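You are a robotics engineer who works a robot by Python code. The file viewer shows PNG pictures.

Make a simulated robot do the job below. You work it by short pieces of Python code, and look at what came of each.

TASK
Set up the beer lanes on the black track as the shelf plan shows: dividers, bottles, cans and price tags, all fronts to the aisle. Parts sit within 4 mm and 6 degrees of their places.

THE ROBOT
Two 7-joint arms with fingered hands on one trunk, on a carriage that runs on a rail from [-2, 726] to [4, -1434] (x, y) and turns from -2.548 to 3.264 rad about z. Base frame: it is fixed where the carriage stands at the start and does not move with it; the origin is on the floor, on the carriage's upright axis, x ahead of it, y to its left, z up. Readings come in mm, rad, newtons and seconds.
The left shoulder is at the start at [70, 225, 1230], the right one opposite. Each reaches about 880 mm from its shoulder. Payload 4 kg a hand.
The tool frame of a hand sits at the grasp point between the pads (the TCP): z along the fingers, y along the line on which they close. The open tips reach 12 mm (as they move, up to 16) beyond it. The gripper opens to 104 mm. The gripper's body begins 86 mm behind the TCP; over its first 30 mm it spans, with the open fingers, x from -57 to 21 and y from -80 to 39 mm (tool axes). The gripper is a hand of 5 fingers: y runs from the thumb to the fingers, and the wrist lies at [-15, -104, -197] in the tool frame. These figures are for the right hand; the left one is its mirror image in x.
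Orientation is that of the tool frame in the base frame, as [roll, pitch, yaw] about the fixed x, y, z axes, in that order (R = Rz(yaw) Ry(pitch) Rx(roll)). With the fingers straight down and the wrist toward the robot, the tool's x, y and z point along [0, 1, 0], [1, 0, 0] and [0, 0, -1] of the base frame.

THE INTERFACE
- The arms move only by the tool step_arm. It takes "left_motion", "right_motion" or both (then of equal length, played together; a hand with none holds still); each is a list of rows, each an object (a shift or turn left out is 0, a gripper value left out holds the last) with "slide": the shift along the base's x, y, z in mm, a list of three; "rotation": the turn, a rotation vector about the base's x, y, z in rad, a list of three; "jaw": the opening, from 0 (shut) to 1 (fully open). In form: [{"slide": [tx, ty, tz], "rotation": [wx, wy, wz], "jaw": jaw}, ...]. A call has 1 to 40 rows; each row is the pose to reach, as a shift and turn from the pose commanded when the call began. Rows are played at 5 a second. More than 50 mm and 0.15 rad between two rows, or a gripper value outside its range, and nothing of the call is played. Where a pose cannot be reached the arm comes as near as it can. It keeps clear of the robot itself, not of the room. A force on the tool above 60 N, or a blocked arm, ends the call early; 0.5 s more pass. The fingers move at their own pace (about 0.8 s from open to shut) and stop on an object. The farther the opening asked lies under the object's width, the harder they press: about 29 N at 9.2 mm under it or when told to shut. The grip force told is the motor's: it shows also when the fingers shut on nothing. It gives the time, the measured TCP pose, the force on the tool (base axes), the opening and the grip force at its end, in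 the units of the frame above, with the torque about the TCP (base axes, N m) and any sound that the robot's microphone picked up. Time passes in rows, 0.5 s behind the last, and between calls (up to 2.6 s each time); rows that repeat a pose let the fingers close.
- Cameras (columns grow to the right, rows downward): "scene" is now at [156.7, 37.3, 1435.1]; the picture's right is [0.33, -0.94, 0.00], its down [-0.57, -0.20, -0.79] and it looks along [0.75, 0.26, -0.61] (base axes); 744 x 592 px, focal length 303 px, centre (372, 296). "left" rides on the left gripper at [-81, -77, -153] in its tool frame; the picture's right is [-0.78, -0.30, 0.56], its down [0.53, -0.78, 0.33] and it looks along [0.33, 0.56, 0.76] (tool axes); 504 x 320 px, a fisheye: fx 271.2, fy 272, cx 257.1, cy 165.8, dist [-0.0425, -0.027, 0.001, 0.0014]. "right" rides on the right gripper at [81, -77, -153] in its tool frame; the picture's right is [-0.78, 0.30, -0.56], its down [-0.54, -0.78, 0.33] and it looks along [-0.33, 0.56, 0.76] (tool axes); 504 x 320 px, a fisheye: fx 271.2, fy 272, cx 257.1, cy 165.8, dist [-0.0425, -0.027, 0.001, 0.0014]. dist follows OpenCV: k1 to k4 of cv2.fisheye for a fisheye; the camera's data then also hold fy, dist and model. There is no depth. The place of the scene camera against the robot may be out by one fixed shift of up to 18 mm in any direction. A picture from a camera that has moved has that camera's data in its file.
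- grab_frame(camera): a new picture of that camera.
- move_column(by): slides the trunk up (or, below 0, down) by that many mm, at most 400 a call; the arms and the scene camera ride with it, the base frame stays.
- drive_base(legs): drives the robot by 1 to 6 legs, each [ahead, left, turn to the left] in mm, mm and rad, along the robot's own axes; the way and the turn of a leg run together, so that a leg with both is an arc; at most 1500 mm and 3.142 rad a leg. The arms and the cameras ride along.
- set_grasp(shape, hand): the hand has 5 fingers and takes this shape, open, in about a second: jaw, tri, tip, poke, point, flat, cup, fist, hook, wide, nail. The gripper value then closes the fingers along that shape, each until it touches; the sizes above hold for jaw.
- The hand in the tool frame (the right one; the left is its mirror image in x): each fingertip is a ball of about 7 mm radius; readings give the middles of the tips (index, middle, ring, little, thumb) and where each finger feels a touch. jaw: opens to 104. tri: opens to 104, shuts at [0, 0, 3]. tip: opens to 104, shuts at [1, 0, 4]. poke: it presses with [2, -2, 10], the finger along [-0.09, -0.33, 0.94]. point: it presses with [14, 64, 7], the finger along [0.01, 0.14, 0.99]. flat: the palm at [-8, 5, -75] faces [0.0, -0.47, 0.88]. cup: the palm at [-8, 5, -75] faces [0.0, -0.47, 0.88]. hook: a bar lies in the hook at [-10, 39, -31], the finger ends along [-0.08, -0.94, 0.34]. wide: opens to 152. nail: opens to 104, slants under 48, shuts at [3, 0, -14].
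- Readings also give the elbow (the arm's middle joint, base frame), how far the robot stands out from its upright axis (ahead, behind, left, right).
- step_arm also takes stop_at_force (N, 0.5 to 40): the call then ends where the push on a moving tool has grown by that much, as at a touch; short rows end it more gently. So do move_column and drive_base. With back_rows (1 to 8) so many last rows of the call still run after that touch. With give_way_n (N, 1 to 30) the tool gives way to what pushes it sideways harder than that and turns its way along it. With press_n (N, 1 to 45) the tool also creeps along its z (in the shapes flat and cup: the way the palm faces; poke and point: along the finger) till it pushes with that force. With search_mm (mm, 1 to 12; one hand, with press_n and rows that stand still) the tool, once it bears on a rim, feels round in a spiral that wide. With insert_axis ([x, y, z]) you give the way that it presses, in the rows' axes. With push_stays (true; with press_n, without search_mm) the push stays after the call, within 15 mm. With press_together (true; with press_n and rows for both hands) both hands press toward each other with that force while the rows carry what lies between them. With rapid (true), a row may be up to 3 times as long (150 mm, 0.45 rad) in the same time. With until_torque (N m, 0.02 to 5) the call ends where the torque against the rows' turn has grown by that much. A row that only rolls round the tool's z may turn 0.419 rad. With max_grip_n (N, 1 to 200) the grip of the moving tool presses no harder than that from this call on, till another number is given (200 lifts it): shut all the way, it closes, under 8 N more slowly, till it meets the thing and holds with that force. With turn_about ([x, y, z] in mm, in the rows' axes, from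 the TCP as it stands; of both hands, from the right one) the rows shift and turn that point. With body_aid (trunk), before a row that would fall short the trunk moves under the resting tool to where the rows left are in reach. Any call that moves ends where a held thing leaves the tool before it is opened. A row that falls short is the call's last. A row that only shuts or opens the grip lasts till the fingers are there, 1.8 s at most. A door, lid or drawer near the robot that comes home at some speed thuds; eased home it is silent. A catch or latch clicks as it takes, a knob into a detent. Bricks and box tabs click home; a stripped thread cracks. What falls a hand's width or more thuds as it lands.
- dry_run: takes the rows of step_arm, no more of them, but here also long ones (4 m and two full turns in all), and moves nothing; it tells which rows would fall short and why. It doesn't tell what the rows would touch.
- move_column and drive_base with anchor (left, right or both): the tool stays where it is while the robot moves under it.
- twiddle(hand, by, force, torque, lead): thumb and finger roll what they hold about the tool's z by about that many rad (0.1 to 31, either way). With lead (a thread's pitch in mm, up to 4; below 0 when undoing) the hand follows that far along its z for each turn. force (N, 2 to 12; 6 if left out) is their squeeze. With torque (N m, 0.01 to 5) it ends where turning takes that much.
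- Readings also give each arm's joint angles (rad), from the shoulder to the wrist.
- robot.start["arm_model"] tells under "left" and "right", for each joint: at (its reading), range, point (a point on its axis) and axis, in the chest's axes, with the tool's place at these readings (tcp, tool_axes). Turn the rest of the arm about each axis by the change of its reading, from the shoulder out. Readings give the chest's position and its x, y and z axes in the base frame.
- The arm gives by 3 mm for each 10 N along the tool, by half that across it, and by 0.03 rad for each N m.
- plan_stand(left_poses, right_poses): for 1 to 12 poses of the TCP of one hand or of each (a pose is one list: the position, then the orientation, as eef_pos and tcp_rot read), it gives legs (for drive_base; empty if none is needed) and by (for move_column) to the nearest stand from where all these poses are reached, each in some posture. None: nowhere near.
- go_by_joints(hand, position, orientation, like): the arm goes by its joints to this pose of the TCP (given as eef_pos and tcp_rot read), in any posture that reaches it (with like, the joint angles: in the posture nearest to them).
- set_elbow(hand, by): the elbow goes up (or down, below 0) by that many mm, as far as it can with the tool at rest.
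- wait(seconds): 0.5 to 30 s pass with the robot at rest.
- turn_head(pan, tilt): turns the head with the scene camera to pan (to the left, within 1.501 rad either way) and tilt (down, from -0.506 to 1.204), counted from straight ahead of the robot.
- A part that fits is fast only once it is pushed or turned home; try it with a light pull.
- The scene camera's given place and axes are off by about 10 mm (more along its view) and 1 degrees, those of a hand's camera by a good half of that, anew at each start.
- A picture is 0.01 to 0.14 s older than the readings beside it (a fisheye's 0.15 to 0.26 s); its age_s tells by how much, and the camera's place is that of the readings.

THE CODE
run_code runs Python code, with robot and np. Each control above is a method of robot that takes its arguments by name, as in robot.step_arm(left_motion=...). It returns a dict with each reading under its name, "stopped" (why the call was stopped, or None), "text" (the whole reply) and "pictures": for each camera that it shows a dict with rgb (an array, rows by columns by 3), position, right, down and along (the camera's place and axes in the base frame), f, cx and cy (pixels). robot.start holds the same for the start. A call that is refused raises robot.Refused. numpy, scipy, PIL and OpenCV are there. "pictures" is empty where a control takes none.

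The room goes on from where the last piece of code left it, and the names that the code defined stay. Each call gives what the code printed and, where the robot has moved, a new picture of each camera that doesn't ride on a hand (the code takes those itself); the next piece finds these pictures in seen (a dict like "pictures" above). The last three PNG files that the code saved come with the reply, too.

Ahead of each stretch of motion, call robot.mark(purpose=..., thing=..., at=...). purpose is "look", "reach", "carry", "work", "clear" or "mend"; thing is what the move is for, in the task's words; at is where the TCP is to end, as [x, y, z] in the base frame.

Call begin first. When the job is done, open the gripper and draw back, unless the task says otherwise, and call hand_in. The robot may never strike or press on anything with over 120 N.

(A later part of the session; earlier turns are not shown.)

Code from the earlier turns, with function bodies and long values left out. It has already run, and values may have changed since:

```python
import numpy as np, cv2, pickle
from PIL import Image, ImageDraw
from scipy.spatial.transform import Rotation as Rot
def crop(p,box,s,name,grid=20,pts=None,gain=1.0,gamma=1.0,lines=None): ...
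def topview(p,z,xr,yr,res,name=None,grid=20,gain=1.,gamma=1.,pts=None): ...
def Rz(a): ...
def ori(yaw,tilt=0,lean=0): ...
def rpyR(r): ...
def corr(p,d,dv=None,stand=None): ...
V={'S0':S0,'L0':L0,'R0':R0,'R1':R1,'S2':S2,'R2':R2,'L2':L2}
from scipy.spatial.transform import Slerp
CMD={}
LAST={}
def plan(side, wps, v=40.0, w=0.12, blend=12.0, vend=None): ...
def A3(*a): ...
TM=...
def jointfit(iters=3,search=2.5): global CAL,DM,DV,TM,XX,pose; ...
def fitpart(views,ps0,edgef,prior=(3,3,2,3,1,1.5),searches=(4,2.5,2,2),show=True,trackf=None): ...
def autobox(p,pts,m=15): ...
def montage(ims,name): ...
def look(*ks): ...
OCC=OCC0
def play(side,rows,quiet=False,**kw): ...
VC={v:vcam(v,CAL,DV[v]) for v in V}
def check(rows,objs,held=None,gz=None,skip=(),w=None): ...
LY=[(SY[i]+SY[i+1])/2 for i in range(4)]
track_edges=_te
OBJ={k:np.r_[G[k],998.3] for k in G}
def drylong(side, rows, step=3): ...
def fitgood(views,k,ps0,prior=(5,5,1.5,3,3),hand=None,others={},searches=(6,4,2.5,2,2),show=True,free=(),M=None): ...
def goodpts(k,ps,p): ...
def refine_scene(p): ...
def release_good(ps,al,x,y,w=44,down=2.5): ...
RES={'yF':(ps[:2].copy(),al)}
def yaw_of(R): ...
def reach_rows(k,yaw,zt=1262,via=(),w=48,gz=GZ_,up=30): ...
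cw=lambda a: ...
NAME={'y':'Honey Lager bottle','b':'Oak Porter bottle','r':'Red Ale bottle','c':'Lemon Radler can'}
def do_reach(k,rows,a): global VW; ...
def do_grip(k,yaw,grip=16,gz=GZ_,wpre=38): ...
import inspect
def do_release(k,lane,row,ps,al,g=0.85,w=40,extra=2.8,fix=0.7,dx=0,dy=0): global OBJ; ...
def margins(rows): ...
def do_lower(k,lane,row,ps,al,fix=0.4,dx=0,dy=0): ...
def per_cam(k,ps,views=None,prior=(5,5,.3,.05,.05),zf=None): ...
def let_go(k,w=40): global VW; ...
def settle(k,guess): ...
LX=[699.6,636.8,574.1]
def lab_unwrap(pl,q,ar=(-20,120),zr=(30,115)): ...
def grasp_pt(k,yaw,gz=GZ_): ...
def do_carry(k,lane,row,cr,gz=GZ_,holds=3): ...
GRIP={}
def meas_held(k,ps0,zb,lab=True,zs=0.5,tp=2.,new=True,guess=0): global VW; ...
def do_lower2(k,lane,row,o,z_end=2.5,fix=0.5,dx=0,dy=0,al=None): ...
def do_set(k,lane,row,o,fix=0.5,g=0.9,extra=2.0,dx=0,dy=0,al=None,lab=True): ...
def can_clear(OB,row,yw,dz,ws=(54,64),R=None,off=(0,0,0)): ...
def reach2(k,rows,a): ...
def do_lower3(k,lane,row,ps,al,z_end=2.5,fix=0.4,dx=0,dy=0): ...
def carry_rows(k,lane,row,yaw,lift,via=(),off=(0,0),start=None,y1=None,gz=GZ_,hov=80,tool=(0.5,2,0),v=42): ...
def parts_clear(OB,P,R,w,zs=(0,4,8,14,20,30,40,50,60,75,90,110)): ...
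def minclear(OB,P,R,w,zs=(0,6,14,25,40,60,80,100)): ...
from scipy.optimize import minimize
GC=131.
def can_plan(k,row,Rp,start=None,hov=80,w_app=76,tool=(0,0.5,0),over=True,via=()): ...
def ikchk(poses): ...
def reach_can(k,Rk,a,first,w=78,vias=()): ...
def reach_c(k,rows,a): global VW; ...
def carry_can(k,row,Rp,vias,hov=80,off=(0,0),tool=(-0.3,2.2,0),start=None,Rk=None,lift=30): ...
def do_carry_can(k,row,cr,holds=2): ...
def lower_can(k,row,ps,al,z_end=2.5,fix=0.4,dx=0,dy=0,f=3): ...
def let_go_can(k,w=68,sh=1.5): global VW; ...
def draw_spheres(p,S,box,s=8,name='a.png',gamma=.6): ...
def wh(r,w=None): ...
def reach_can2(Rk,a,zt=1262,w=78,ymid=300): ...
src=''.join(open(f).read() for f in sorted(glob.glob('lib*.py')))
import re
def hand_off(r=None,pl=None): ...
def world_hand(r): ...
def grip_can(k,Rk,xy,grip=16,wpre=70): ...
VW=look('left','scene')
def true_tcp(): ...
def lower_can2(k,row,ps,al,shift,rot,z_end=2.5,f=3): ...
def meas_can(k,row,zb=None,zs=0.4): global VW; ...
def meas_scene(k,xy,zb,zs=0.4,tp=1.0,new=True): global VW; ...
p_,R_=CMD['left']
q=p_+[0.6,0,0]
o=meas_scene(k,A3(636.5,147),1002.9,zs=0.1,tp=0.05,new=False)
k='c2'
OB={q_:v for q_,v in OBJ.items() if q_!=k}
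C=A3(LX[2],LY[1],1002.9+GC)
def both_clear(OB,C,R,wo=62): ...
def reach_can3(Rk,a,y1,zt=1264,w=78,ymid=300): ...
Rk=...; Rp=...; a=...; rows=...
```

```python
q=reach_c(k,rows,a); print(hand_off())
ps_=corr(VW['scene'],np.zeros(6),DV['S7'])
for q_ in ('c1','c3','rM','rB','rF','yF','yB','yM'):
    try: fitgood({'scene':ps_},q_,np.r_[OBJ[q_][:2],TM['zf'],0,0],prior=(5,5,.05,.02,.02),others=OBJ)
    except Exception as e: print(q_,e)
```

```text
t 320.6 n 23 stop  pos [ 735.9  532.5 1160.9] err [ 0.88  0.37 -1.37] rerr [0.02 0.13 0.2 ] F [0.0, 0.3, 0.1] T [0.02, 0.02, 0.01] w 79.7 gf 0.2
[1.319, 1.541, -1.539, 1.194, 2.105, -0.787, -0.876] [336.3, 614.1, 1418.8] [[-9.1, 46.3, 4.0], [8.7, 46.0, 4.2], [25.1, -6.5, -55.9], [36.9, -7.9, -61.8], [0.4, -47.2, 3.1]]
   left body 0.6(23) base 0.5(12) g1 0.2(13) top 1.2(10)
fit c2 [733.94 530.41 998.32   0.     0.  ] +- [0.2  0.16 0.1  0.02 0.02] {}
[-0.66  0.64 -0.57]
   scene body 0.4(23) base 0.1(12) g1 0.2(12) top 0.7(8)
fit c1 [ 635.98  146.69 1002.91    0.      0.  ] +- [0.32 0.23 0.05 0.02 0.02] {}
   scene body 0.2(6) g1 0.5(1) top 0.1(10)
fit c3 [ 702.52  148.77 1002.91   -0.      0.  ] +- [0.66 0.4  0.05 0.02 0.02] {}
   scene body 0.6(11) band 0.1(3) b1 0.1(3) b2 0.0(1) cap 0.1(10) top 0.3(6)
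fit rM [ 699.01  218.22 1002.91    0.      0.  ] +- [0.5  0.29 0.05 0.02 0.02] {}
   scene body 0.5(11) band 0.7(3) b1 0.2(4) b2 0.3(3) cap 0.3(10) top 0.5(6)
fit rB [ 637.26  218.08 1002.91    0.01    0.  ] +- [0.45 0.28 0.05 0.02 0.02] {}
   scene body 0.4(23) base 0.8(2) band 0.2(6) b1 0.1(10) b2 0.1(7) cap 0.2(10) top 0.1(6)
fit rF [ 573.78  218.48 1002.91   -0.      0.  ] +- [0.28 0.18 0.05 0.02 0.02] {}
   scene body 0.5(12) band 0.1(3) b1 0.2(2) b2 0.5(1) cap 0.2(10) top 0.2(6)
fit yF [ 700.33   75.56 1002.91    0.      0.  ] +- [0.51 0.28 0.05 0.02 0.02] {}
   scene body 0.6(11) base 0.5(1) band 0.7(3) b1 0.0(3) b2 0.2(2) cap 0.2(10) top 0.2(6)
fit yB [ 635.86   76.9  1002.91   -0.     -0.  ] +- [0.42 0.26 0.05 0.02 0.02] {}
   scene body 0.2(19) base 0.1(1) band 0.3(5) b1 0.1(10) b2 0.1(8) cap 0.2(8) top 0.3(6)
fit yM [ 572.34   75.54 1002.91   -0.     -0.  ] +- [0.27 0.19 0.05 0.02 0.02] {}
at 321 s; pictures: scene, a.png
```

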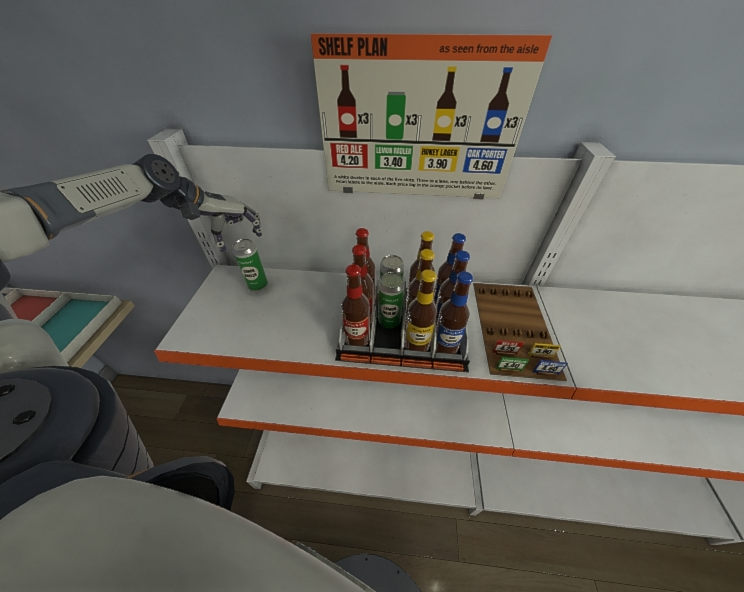

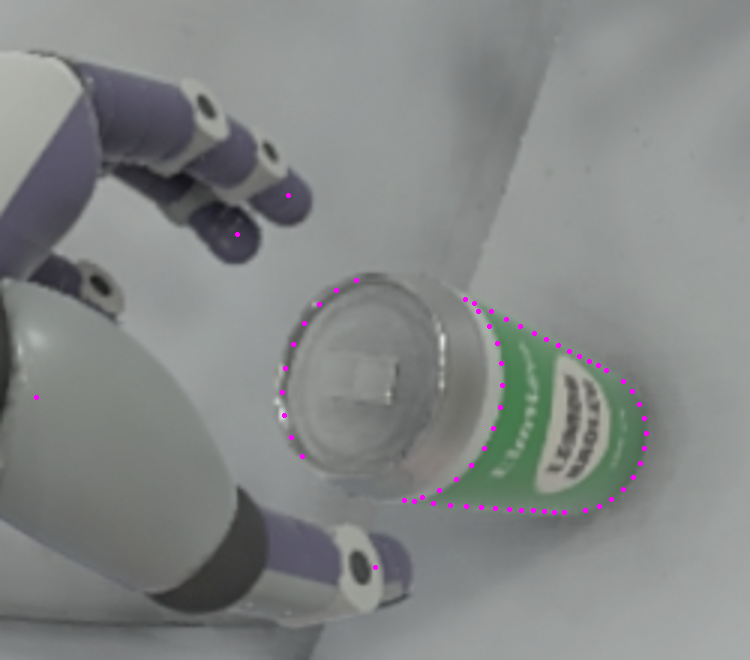

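```python
PS320=ps_
def grip_can(k,Rk,xy,grip=16,wpre=70):
    T=true_tcp(); e=T-CMD['left'][0]; a=np.r_[xy-0.7*e[:2],998.3+GC]-Rk@A3(-0.3,1.0,0)
    rows=plan('left',[(a+[0,0,17],Rk,None,12),(a,None,wpre/104,10)],blend=4)
    r=play('left',rows+[(a,Rk,0.0)],max_grip_n=grip); print(r['left_fingertips'])
    t=r.get('left_touch'); assert t and t[4] is not None and t[0] is not None and t[1] is not None and not r['stopped'], 'grip'
    GRIP['h']=0.5*(r['left_eef_pos'][2]+a[2])-998.3
    return r
r=grip_can(k,Rk,q[:2]+[0.3,0.3])
t=r['left_touch']; yc=((t[0][1]+t[1][1])/2+1.1+t[4][1])/2; print('can centre in tool y',yc)
cr=carry_can(k,2,Rp,[(718,490,1230),(632,290,1385)],off=(-2,0),tool=(-0.3,yc,0))
print(len(cr),check(cr,OBJ,k,GC,w=55))
assert drylong('left',cr,2)
robot.mark(purpose='carry',thing=NAME['c'],at=[LX[2],LY[1],1002.9+GC])
r=play('left',cr+[cr[-1]]*2); print(r['left_joint angles'],r['left_fingertips'])
o=meas_can(k,2); print(CMD['left'][0])
```

```text
t 323.1 n 5 stop  pos [ 734.5  532.7 1127.3] err [ 0.97  1.82 -1.98] rerr [0.09 0.22 0.21] F [0.4, 0.0, -0.1] T [0.02, 0.01, 0.0] w 51.0 gf 15.6
     left_touch [[-7.9, 28.5, 4.1], [7.3, 27.3, 3.3], None, None, [-0.3, -29.1, 2.5]]
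[[-9.5, 32.4, 3.4], [9.9, 30.7, 4.1], [24.8, -7.2, -57.9], [36.6, -8.3, -64.4], [-0.2, -33.7, 3.5]]
can centre in tool y -0.05000000000000071
22 ((np.float64(13.6), 'yM', 21.0), (np.float64(5.7), 'c1', 17.333333333333332))
every row is in reach
left 
t 328.1 n 24 stop  pos [ 573.3  147.6 1213.4] err [ 0.93  0.69 -0.53] rerr [ 0.31 -0.04  0.18] F [0.35, 0.0, -3.71] T [0.01, -0.01, -0.02] w 48.1 gf 16.2
     left_touch [[-9.5, 27.7, 3.9], [6.6, 26.3, 4.3], None, None, [0.3, -28.8, 3.3]]
[1.44, 1.225, -1.487, 2.136, 1.105, -0.976, 0.522] [[-9.1, 32.1, 4.0], [9.4, 29.7, 4.9], [24.5, -4.7, -65.1], [37.0, -4.8, -70.0], [-0.2, -33.7, 3.5]]
true tcp [ 572.48  146.95 1213.23]
  left base [ 572.13  146.24 1083.57] tilt [ 0.78 -0.58] top [ 570.67  144.26 1228.55]
  both base [ 572.21  148.08 1083.57] tilt [ 0.66 -0.66] top [ 570.53  146.41 1228.55]
 scene base [ 571.77  148.59 1083.47] tilt [ 0.76 -0.44] top [ 570.67  146.66 1228.45]
label c2 -1.8 +- 0.4 {'hw': 46.1, 'hc': 73.6, 'tw': 31.8} rms 22.1 px 458 cam az 1
[ 572.37  146.91 1213.93]
at 328 s; pictures: scene, a.png
```

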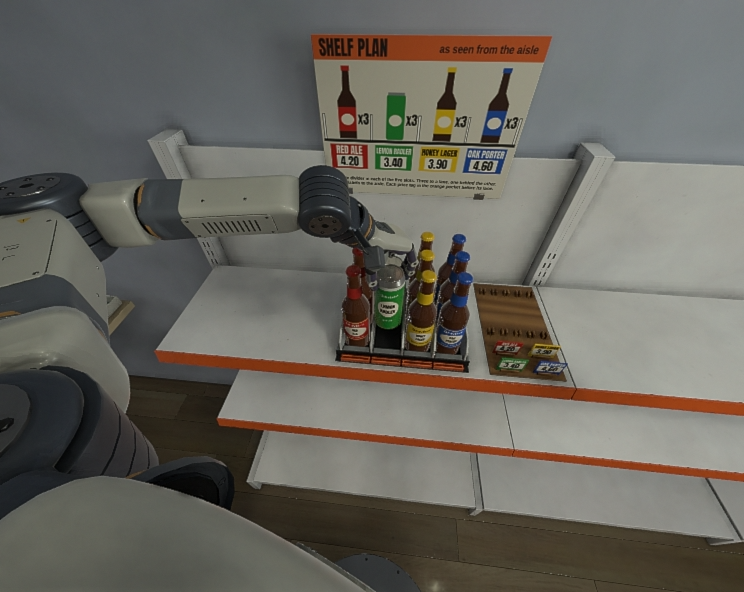

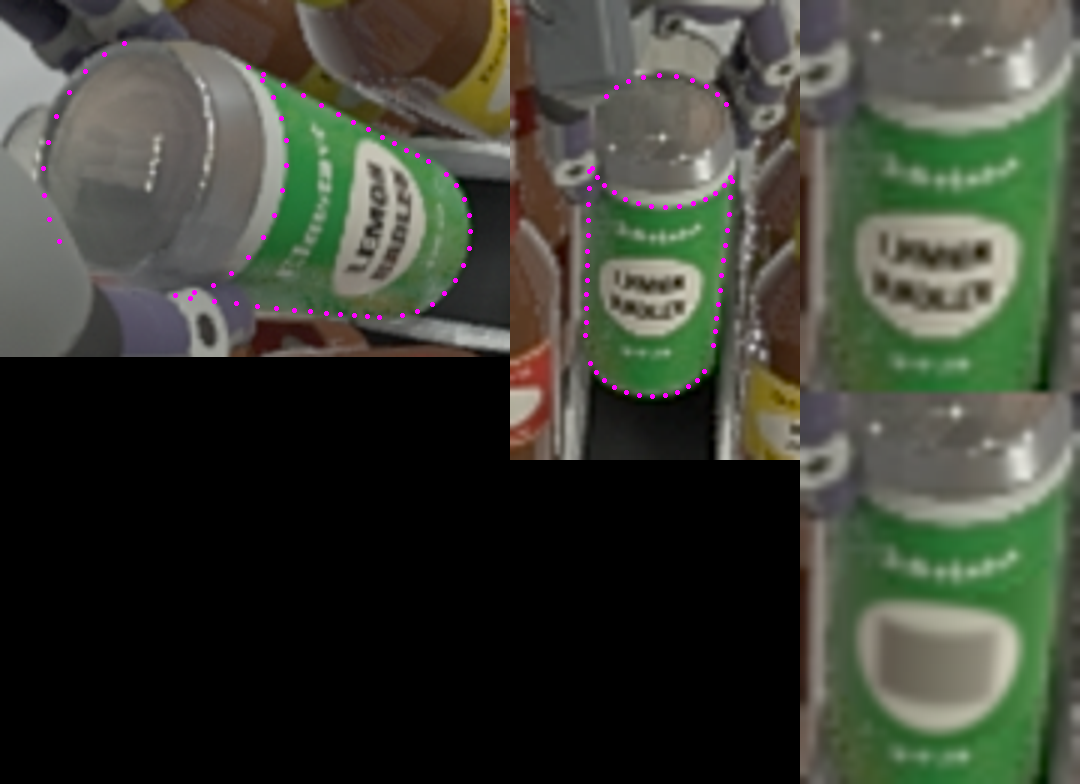

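```python
T=true_tcp(); Rm=rpyR(LAST['r']['left_tcp_rot']); OB={q_:v for q_,v in OBJ.items() if q_!=k}
for al_ in (0,1.2):
  for dx_,dy_ in ((1.8,-0.6),(1.8,0.3),(1.2,-0.6)):
    P=T+[dx_,dy_,-80.3]; print(al_,dx_,dy_,{a_:b_[:2] for a_,b_ in parts_clear(OB,P,Rz(al_)@Rm,51).items()})
o=lower_can2(k,2,o['ps'],-1.0,(1.8,-0.5),(0,0))
```

```text
0 1.8 -0.6 {'mid': (3.5, 'c1'), 'idx': (4.1, 'yM'), 'palm': (4.2, 'rF'), 'thumb': (9.7, 'rF')}
0 1.8 0.3 {'mid': (3.0, 'c1'), 'palm': (3.6, 'rF'), 'idx': (4.9, 'yM'), 'thumb': (8.9, 'rF')}
0 1.2 -0.6 {'idx': (3.9, 'yM'), 'mid': (4.0, 'c1'), 'palm': (4.1, 'rF'), 'thumb': (9.9, 'rF')}
1.2 1.8 -0.6 {'mid': (2.7, 'c1'), 'palm': (4.1, 'rF'), 'idx': (4.6, 'yM'), 'thumb': (10.3, 'rF')}
1.2 1.8 0.3 {'mid': (2.2, 'c1'), 'palm': (3.5, 'rF'), 'idx': (5.4, 'yM'), 'thumb': (9.5, 'rF')}
1.2 1.2 -0.6 {'mid': (3.2, 'c1'), 'palm': (4.1, 'rF'), 'idx': (4.4, 'yM'), 'thumb': (10.6, 'rF')}
model clearance {'mid': (2.8, 'c1', 0, 0), 'palm': (4.0, 'rF', 0, -112), 'idx': (4.1, 'yM', 0, -1), 'thumb': (9.7, 'rF', 0, -4)}
t 331.9 n 18 stop  pos [ 573.5  147.1 1134.4] err [-0.67  0.69 -1.7 ] rerr [ 0.23 -0.02  0.32] F [0.12, 0.03, -3.51] T [0.01, -0.01, -0.01] w 48.1 gf 16.0
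     left_touch [[-9.0, 27.6, 4.3], [7.4, 26.2, 3.9], None, None, [-0.8, -28.9, 2.8]]
[[-9.1, 32.1, 4.0], [9.4, 29.7, 4.9], [24.5, -4.7, -65.1], [37.0, -4.8, -70.0], [-0.2, -33.7, 3.5]]
true tcp [ 572.1   145.39 1134.92]
  left base [ 568.59  152.15 1005.04] tilt [3.14 0.87] top [ 570.8  144.2 1149.8]
  both base [ 567.65  152.16 1005.11] tilt [3.1  1.29] top [ 570.91  144.31 1149.86]
 scene base [ 570.77  148.3  1005.  ] tilt [1.15 0.3 ] top [ 571.54  145.38 1149.97]
label c2 0.6 +- 0.5 {'hw': 45.0, 'hc': 74.5, 'tw': 33.6} rms 22.1 px 353 cam az 0
at 332 s; pictures: scene, a.png
```

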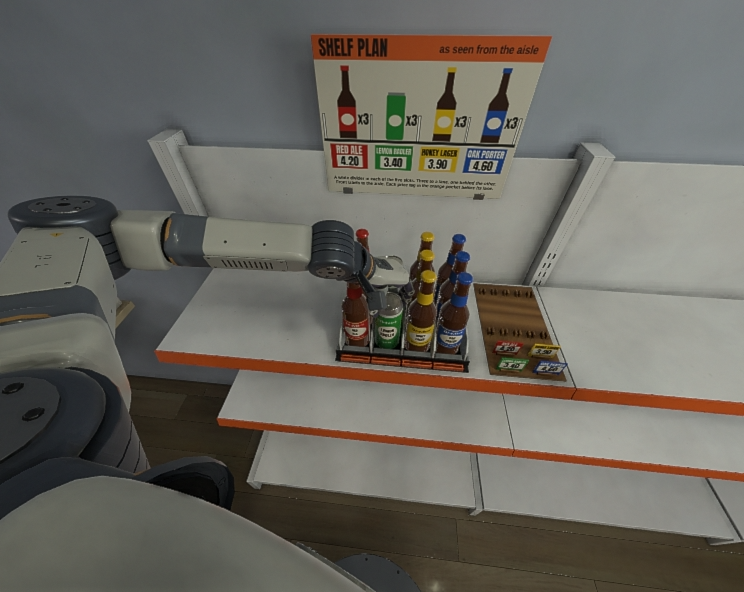

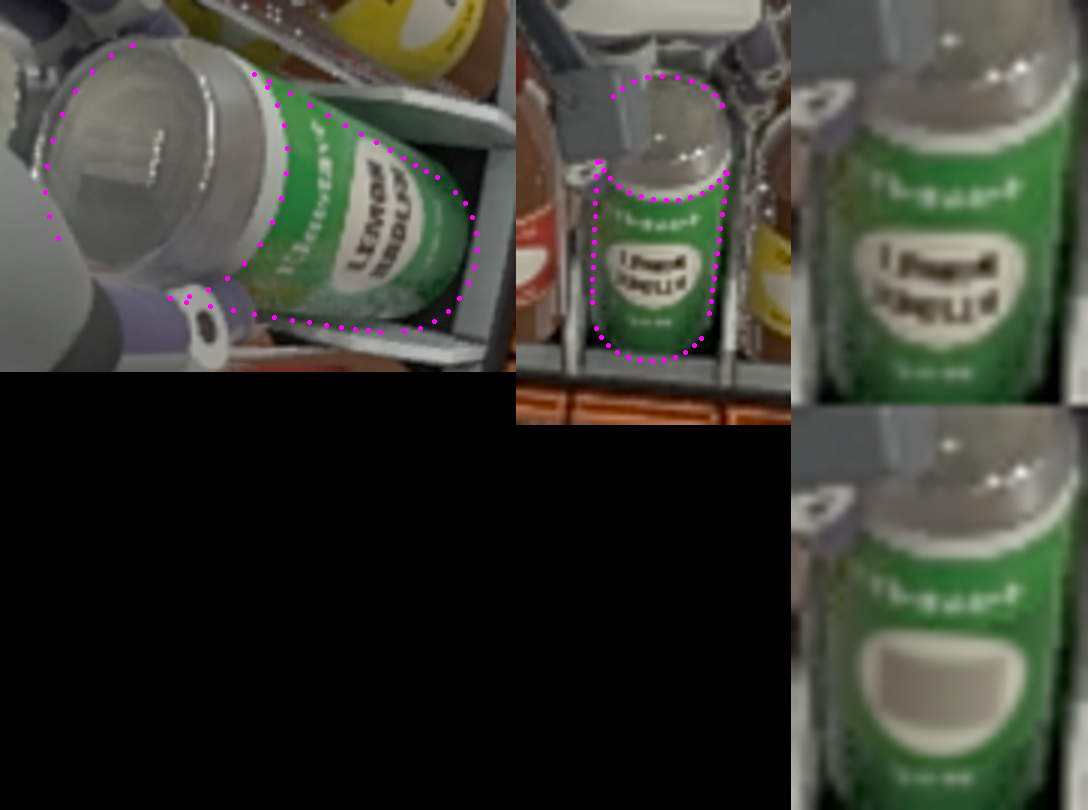

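```python
hd=world_hand(LAST['r']); ims=[]
for v in ('left','scene'):
    p=VW[v]; q=fitgood({v:p},k,np.r_[573,146.5,1004.8,0.72,-0.5],prior=(3,3,.4,.15,.15),hand=hd,others=OBJ,searches=(2.5,2,2))
    ims.append(crop(p,autobox(p,goodpts(k,q,p),14),4 if v=='left' else 8,'a.png',grid=0,gamma=.7,pts=np.r_[goodpts(k,q,p),np.linspace((541.5,115,1022.2),(541.5,180,1022.2),14)]))
montage(ims,'a.png')
```

```text
left body 0.7(20) base 0.7(7) g1 0.2(10) top 1.3(6)
fit c2 [ 572.03  146.12 1004.81    0.76   -0.52] +- [0.41 0.24 0.36 0.13 0.13] {}
   scene body 0.3(17) base 0.4(4) g1 0.1(10) top 0.9(6)
fit c2 [ 572.53  147.75 1004.89    0.75   -0.48] +- [0.59 0.29 0.4  0.14 0.14] {}
at 332 s; pictures: a.png
```

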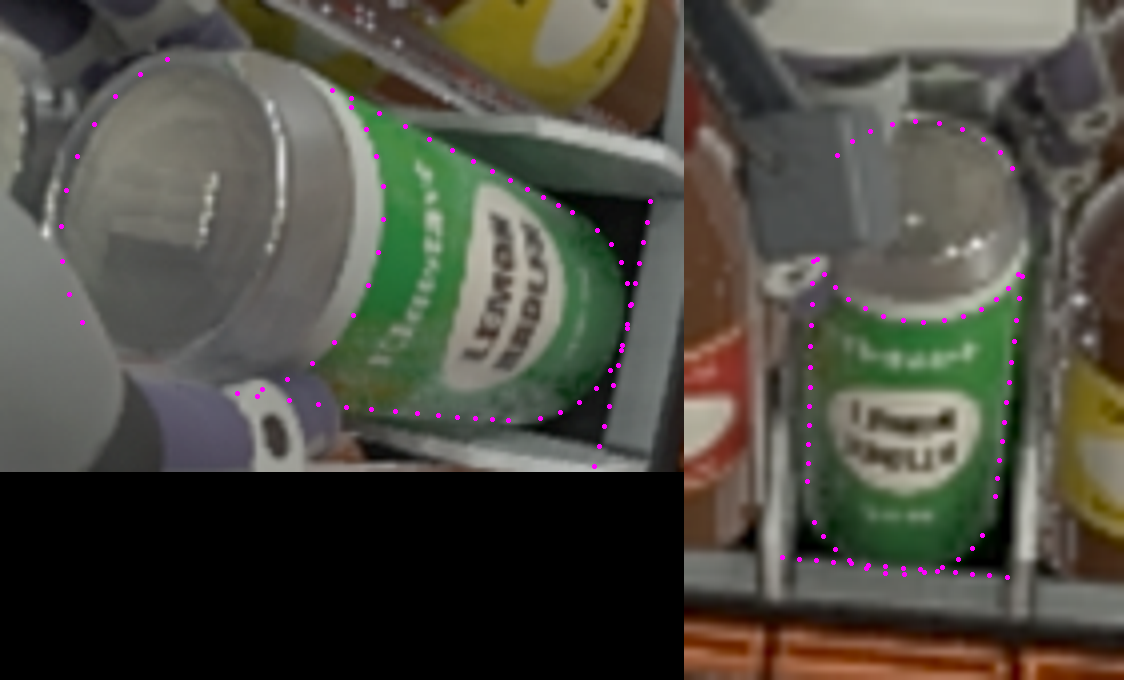

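```python
p_,R_=CMD['left']; q=p_+[1.0,-0.2,0]
r=play('left',[(q+[0,0,-z],R_,0.) for z in (0.8,2.6,4.0,4.0)])
if r['left_contact_force'][2]>-2.6:
    let_go_can(k,w=61,sh=-1.5)
    o=meas_scene(k,A3(573.5,147),1002.9,zs=0.1,tp=0.05,new=False)
    print(fitgood({'left':VW['left']},k,np.r_[573,146.5,1002.9,0,0],prior=(3,3,.1,.05,.05),hand=world_hand(LAST['r']),others=OBJ,searches=(2.5,2,2)))
```

```text
t 332.8 n 4 stop  pos [ 574.9  146.7 1132.5] err [-0.27  0.49  0.4 ] rerr [ 0.23 -0.02  0.43] F [1.6, 0.2, -0.7] T [0.02, 0.02, 0.0] w 48.1 gf 15.5
     left_touch [[-7.4, 27.2, 4.3], [7.0, 25.9, 3.3], None, None, [-0.3, -29.4, 2.7]]
t 333.5 n 1 stop  pos [ 573.2  148.2 1132.3] err [-1.07  0.79  0.2 ] rerr [ 0.23 -0.02  0.43] F [0.1, -0.3, -1.0] T [-0.02, 0.0, -0.03] w 58.5 gf 0.0
     left_touch [None, [7.0, 30.2, 3.7], None, None, None]
[[-8.5, 37.0, 3.7], [8.7, 35.8, 3.9], [24.6, -4.2, -65.4], [37.0, -6.0, -69.8], [-0.1, -37.8, 3.3]]
   scene body 0.1(15) base 0.2(5) g1 0.2(11) top 0.8(7)
fit c2 [ 575.13  146.88 1002.9     0.      0.  ] +- [0.39 0.25 0.1  0.05 0.05] {}
top [ 575.14  146.88 1147.9 ]
label c2 -0.8 +- 0.5 {'hw': 45.4, 'hc': 73.6, 'tw': 34.3} rms 22.8 px 338 cam az 2
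   left body 0.5(20) base 1.5(5) g1 0.1(10) top 1.3(5)
fit c2 [ 570.02  148.23 1002.91    0.01   -0.01] +- [0.26 0.18 0.1  0.05 0.05] {}
[ 570.02  148.23 1002.91    0.01   -0.01]
at 334 s; pictures: scene, a.png
```

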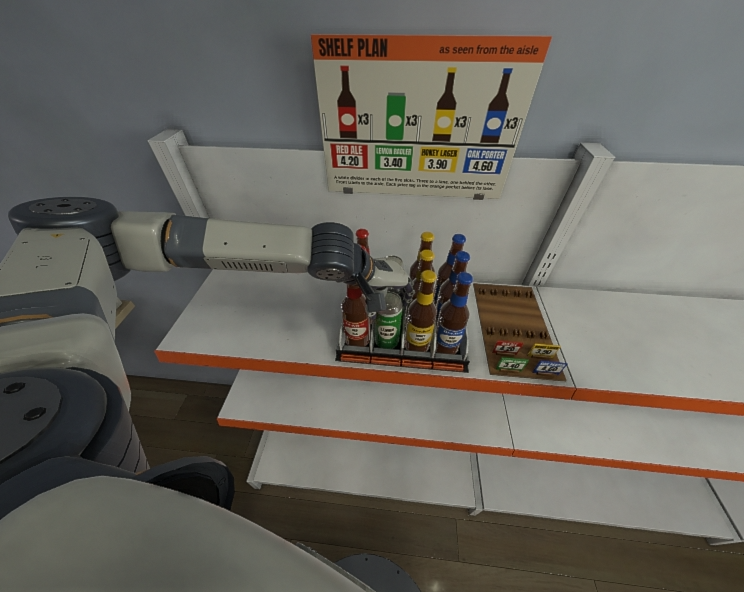

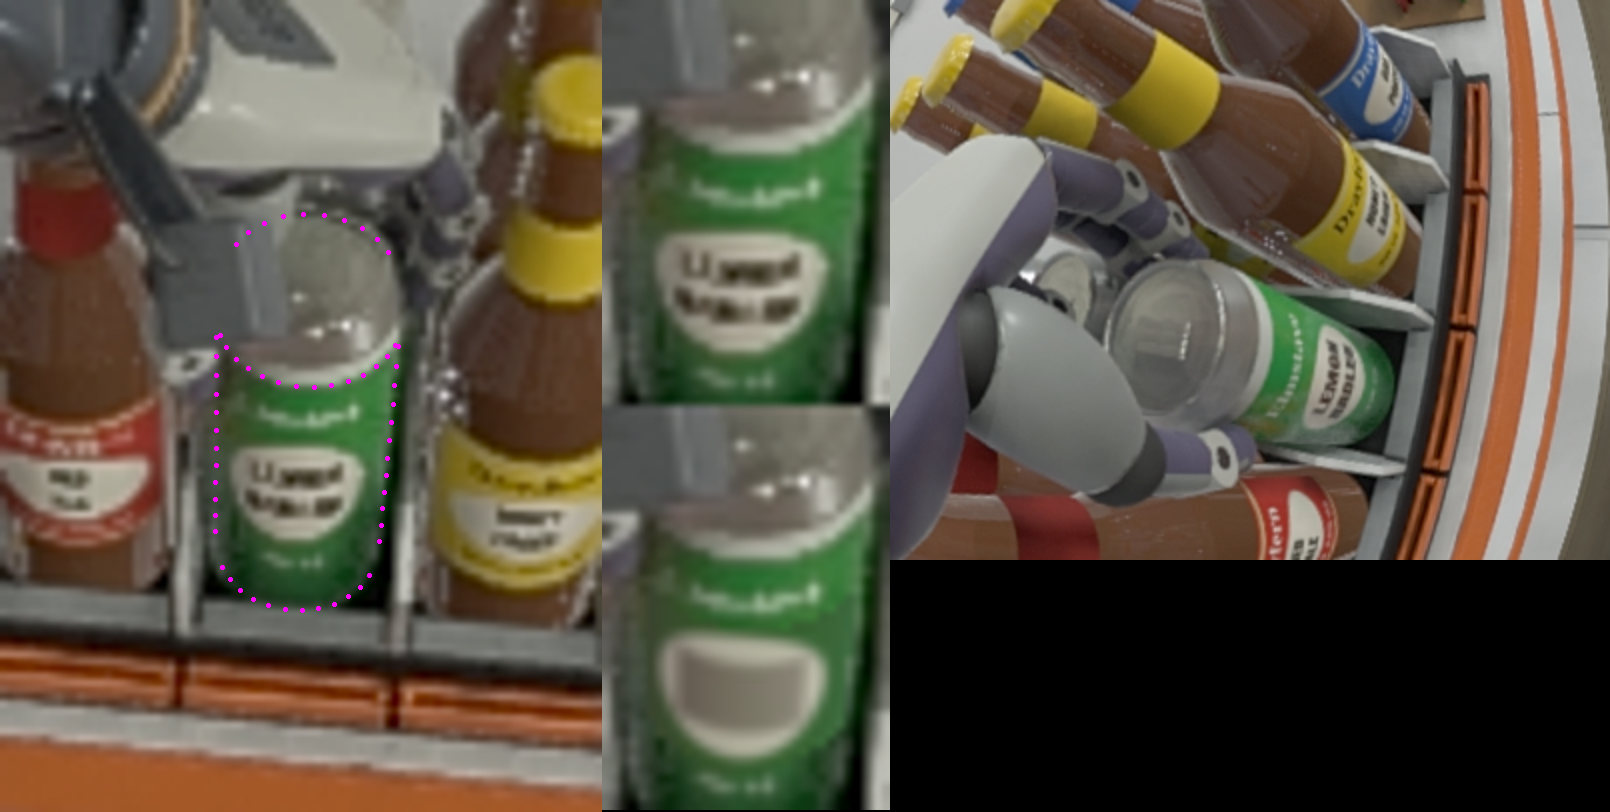

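```python
OBJ[k]=A3(574.0,147.2,1002.9); RES[k]=(OBJ[k][:2],-0.8)
for nm in ('V','VS','VC'):
    v=globals()[nm]; print(nm,type(v), list(v.keys())[:40] if isinstance(v,dict) else len(v))
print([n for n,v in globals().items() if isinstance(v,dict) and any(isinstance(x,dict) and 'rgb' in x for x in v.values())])
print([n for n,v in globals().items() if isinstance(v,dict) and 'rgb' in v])
pl=look('left')['left']
crop(pl,(330,40,430,320),5,'a.png',gamma=.8,grid=0)
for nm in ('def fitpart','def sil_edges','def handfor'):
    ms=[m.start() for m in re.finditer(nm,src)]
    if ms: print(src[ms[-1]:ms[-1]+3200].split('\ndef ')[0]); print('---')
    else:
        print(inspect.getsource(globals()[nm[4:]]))
```

```text
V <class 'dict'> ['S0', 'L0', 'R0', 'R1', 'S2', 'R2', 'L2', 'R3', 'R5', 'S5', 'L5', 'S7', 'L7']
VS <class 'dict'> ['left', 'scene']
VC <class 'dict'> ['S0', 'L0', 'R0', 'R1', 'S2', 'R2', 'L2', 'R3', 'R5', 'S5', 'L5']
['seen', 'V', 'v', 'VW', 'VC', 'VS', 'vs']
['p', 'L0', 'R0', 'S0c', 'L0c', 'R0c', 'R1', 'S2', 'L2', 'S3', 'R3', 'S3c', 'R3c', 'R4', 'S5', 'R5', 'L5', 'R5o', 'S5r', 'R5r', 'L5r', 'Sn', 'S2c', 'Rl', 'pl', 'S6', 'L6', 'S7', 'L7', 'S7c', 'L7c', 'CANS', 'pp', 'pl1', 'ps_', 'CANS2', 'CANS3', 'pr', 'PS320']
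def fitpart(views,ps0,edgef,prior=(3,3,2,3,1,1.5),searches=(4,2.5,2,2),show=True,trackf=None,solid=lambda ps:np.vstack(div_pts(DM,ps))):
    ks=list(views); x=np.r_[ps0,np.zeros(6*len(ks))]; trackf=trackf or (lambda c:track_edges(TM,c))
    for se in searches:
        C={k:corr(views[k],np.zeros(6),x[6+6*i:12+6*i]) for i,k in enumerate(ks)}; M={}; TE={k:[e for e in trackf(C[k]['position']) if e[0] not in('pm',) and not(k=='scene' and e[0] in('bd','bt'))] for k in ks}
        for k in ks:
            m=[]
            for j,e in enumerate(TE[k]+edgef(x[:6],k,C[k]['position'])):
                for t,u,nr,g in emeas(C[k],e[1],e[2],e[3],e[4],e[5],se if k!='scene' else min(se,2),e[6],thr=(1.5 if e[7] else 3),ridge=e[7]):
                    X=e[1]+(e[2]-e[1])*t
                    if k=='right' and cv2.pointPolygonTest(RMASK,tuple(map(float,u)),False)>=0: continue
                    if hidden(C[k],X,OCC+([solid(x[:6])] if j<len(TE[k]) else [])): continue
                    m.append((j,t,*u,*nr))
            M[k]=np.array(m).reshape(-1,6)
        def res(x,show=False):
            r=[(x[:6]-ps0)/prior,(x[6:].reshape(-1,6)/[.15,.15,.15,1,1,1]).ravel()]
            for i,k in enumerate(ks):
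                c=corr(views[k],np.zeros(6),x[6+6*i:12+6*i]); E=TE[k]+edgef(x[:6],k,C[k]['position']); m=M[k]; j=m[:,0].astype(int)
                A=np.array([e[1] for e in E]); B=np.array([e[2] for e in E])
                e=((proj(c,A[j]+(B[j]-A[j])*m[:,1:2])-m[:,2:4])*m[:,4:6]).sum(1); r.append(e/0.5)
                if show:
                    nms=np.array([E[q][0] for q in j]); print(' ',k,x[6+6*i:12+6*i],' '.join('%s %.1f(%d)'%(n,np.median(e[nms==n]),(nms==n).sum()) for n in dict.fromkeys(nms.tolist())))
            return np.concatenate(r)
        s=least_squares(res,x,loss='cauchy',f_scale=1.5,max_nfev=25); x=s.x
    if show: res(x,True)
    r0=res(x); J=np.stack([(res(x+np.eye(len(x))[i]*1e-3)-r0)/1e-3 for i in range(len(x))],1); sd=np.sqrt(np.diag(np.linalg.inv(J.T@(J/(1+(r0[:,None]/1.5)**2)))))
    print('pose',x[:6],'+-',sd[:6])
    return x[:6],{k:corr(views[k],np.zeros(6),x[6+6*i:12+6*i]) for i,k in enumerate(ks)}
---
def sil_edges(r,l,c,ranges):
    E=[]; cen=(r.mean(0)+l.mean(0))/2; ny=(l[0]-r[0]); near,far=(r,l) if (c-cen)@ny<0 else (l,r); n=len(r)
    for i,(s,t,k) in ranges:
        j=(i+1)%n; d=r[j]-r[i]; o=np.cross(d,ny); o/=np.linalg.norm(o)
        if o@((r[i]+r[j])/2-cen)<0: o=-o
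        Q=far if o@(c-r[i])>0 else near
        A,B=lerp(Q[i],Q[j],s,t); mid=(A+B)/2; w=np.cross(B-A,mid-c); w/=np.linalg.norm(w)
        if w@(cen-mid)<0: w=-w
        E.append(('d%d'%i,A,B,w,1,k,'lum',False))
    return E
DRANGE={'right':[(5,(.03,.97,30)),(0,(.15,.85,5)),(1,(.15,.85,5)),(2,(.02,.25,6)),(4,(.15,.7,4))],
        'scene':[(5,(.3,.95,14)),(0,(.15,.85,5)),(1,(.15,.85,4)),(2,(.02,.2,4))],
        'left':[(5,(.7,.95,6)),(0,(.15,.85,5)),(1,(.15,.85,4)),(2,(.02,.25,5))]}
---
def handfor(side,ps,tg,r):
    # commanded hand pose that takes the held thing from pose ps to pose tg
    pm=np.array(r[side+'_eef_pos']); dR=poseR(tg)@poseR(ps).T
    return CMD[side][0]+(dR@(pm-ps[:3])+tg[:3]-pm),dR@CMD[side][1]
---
at 334 s; pictures: a.png
```

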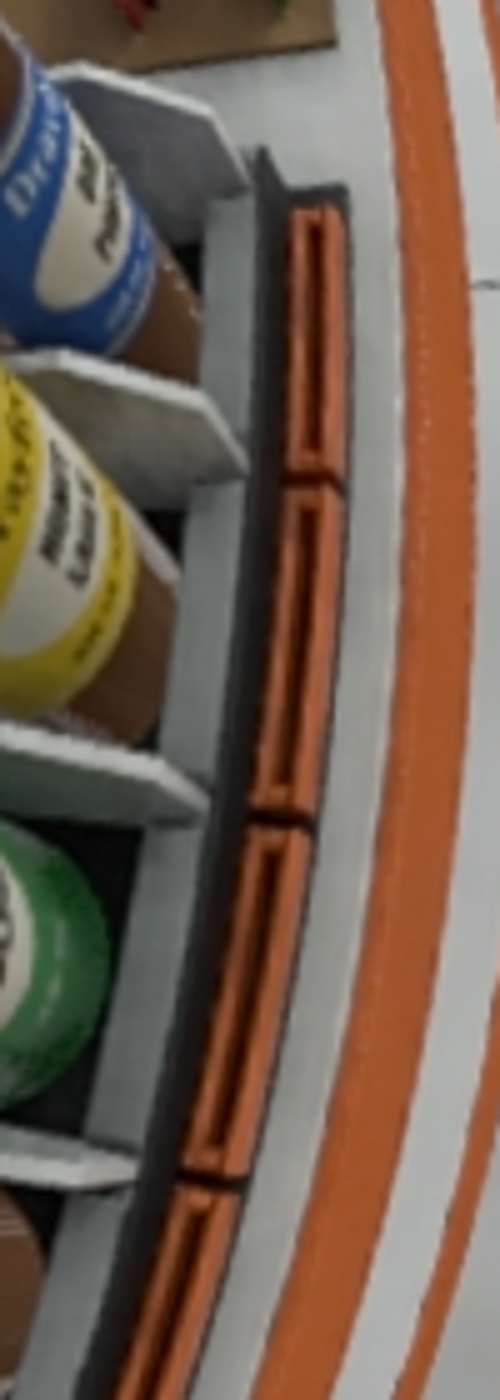

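```python
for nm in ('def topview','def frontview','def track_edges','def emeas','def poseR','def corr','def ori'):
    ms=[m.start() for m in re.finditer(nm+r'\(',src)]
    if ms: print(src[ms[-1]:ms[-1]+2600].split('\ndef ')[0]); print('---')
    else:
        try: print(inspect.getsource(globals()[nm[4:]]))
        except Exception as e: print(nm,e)
for k_,p in V.items(): print(k_,np.round(p['position']),np.round(p['along'],2))
```

```text
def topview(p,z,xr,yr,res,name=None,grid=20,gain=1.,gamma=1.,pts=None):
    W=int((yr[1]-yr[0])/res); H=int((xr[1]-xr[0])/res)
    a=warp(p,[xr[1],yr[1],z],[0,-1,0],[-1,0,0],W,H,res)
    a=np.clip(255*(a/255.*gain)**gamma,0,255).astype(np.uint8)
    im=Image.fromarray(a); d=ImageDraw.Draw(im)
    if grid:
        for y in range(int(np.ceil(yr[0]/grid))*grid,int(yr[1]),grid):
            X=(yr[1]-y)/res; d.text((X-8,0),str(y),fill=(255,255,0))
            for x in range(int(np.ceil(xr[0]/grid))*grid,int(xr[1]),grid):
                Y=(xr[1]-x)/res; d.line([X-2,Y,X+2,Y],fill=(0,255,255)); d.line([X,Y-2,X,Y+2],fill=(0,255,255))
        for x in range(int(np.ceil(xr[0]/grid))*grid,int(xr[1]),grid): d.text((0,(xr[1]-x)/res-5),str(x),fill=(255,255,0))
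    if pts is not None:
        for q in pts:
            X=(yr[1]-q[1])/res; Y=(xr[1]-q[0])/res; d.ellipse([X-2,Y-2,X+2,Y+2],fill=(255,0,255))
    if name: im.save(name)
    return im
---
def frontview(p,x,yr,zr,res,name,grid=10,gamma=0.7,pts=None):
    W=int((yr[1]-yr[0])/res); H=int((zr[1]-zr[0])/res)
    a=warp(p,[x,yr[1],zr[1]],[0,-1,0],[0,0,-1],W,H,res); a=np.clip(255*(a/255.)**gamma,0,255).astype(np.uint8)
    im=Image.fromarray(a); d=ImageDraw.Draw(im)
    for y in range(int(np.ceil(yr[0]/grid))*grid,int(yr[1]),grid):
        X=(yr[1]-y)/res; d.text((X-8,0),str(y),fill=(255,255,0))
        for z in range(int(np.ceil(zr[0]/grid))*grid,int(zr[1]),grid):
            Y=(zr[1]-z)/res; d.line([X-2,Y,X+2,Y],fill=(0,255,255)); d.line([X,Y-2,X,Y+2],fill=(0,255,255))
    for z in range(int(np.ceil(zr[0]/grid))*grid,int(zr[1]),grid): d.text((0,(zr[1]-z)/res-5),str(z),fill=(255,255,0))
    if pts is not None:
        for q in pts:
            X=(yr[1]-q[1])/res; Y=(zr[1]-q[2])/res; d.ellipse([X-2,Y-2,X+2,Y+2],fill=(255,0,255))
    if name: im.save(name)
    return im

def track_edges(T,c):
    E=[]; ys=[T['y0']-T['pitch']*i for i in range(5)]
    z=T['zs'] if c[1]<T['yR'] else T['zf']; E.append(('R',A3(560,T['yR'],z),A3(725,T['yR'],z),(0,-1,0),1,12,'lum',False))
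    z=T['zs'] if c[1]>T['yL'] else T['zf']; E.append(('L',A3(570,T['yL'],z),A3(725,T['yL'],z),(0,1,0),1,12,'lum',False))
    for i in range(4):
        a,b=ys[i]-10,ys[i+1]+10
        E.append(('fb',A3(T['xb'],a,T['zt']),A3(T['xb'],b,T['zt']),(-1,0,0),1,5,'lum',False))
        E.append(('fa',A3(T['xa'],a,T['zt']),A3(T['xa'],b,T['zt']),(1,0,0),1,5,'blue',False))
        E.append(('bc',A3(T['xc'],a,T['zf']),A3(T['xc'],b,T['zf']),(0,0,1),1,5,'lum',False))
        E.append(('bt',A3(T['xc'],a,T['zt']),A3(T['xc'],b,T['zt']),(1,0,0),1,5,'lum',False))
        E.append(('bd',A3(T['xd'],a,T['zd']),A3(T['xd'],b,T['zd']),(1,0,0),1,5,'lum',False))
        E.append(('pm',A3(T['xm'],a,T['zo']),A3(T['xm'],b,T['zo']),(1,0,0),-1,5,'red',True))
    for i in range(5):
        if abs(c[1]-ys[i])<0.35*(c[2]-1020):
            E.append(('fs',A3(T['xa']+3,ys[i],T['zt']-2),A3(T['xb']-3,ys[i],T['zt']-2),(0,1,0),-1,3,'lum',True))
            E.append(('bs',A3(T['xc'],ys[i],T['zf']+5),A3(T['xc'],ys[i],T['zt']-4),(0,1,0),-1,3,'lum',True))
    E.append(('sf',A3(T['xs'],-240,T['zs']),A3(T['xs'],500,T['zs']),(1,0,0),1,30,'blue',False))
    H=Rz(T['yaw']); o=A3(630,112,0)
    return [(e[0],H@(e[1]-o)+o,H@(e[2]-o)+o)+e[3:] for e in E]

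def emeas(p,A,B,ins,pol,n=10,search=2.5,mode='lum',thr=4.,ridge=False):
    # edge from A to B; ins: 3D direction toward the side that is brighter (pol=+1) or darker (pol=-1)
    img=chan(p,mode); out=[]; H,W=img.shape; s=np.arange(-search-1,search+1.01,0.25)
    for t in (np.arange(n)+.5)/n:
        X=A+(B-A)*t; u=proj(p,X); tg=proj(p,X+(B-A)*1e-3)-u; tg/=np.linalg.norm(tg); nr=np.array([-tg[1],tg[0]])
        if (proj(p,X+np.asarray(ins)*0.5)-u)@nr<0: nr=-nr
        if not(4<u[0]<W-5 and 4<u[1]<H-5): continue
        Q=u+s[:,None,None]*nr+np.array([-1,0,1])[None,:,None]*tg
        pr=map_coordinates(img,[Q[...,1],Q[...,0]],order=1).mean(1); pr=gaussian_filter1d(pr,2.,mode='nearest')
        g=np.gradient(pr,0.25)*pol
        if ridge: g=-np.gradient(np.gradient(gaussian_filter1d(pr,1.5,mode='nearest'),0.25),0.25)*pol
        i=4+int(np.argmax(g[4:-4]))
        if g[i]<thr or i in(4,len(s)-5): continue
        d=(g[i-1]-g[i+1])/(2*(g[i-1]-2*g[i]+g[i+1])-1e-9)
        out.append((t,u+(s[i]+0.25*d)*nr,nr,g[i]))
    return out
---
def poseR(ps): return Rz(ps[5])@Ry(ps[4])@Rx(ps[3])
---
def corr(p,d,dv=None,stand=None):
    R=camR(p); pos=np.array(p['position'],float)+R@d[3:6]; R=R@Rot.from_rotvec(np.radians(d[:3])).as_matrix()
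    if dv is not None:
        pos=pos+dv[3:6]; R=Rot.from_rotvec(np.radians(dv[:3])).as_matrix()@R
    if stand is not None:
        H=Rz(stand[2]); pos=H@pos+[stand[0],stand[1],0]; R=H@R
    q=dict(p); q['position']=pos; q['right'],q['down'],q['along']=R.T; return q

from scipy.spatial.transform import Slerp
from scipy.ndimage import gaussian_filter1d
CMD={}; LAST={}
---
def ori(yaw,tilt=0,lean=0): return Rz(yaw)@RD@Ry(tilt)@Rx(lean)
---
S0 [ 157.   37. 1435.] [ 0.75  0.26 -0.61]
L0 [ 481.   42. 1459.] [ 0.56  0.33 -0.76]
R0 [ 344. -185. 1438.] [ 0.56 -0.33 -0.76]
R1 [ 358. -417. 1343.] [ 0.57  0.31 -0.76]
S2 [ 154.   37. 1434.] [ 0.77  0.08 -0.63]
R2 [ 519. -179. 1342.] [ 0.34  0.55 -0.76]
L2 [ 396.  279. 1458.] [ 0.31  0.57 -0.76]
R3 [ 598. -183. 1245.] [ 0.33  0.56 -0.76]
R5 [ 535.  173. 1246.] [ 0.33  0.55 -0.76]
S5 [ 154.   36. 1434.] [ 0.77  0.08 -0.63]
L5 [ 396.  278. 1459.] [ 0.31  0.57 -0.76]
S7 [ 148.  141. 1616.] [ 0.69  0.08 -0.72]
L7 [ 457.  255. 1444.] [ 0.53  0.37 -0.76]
at 334 s; pictures: none, as the robot has not moved
```

```python
R5c=corr(VC['R5'],np.zeros(6),DV['R5']) if 'R5' in DV else VC['R5']
print(DV.keys(), pl['position'],R5c['position'])
_,C=fitpart({'left':pl},np.zeros(6),lambda *a:[],searches=(2.5,2),solid=lambda ps:OCC[0],trackf=lambda c:[e for e in track_edges(TM,c) if e[0] in('fb','fa','sf')])
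plr=C['left']
ims=[topview(p,1012,(495,550),(-45,270),0.2,grid=10,gamma=.7) for p in (plr,R5c,corr(look('scene')['scene'],np.zeros(6),DV['S7']))]
W=ims[0].width; I=Image.new('RGB',(W,sum(i.height for i in ims)))
y=0
for i in ims: I.paste(i,(0,y)); y+=i.height
I.save('a.png')
```

```text
dict_keys(['S0', 'L0', 'R0', 'R1', 'S2', 'R2', 'L2', 'R3', 'R5', 'S5', 'L5', 'S7', 'L7']) [ 447.96  156.66 1263.72] [ 536.8   171.57 1246.76]
  left [ 0.01 -0.04 -0.1  -0.07 -0.    1.32] fb -0.3(16) fa -0.2(18) sf -0.0(17)
pose [0. 0. 0. 0. 0. 0.] +- [3.  3.  2.  3.  1.  1.5]
at 334 s; pictures: a.png
```

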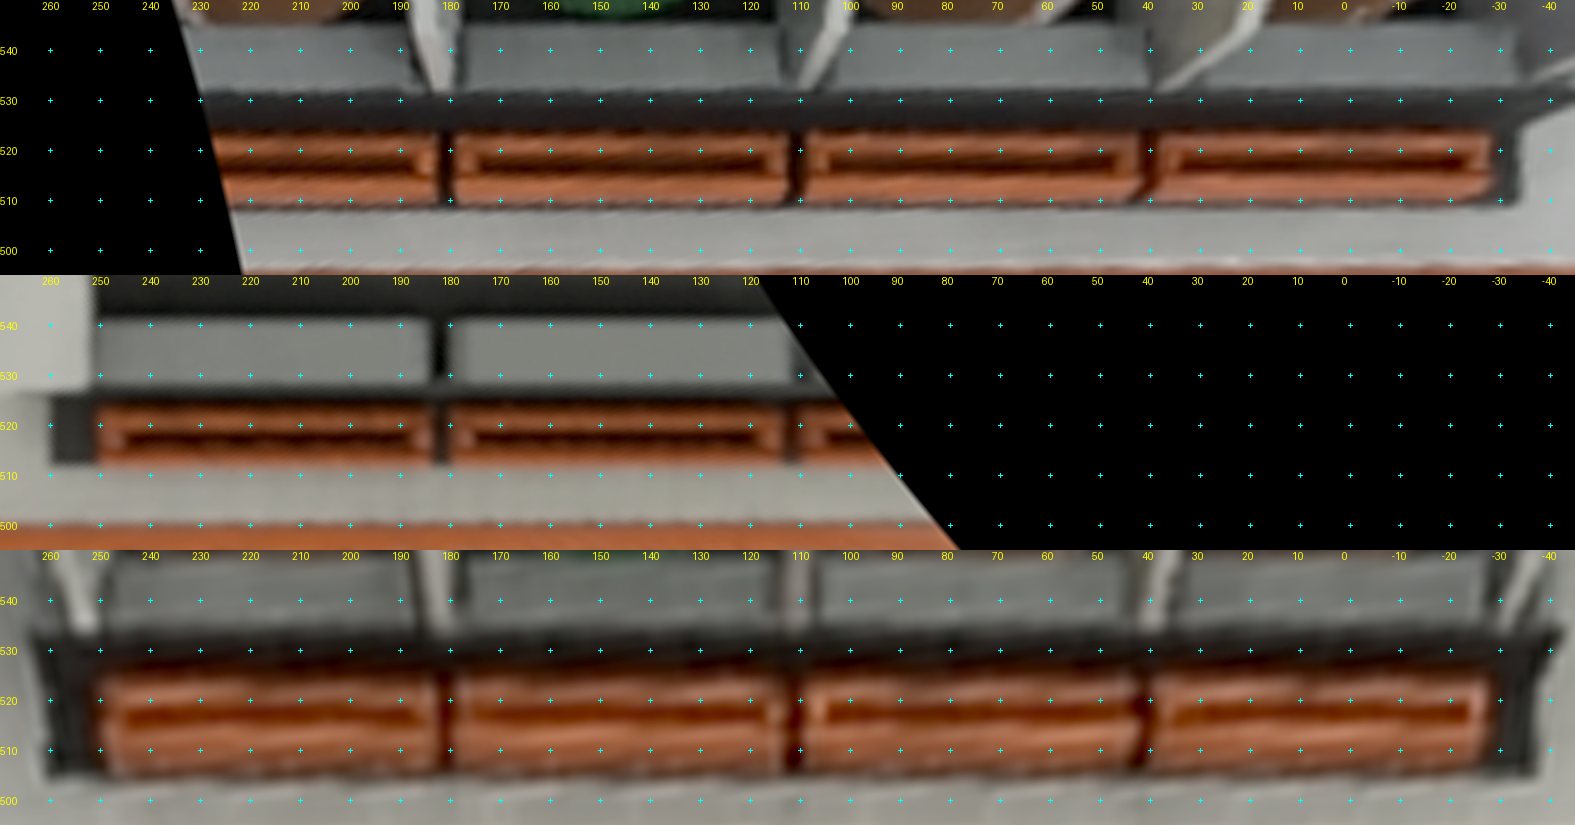

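```python
TAG={'red':A3(570.7,-129.2),'yellow':A3(570.7,-208.4),'green':A3(526.8,-129.4),'blue':A3(526.7,-208.8)}
def tagpts(c,z0=1003.4): return np.array([[c[0],c[1]+s*28.5,z] for s,z in ((1,z0),(1,z0+46),(-1,z0+46),(-1,z0))])
P=np.vstack([tagpts(c) for c in TAG.values()])
ims=[]
S_=corr(look('scene')['scene'],np.zeros(6),DV['S7'])
for nm,p in (('R1',corr(VC['R1'],np.zeros(6),DV['R1'])),('R0',corr(VC['R0'],np.zeros(6),DV['R0'])),('S',S_),('Rnow',look('right')['right'])):
    try:
        b=autobox(p,P,14); print(nm,b,p['position']); ims.append(crop(p,b,max(2,700//(b[2]-b[0])),'a.png',grid=0,gamma=.75,pts=P))
    except Exception as e: print(nm,e)
montage(ims[:2],'a.png'); montage(ims[2:],'b.png')
```

```text
R1 (191, 36, 262, 151) [ 358.95 -420.88 1344.25]
R0 (99, 91, 210, 193) [ 340.96 -187.86 1438.28]
S (477, 326, 581, 387) [ 141.82  133.97 1610.1 ]
Rnow (157, 68, 238, 163) [ 193.12 -371.44 1450.81]
at 334 s; pictures: a.png, b.png
```

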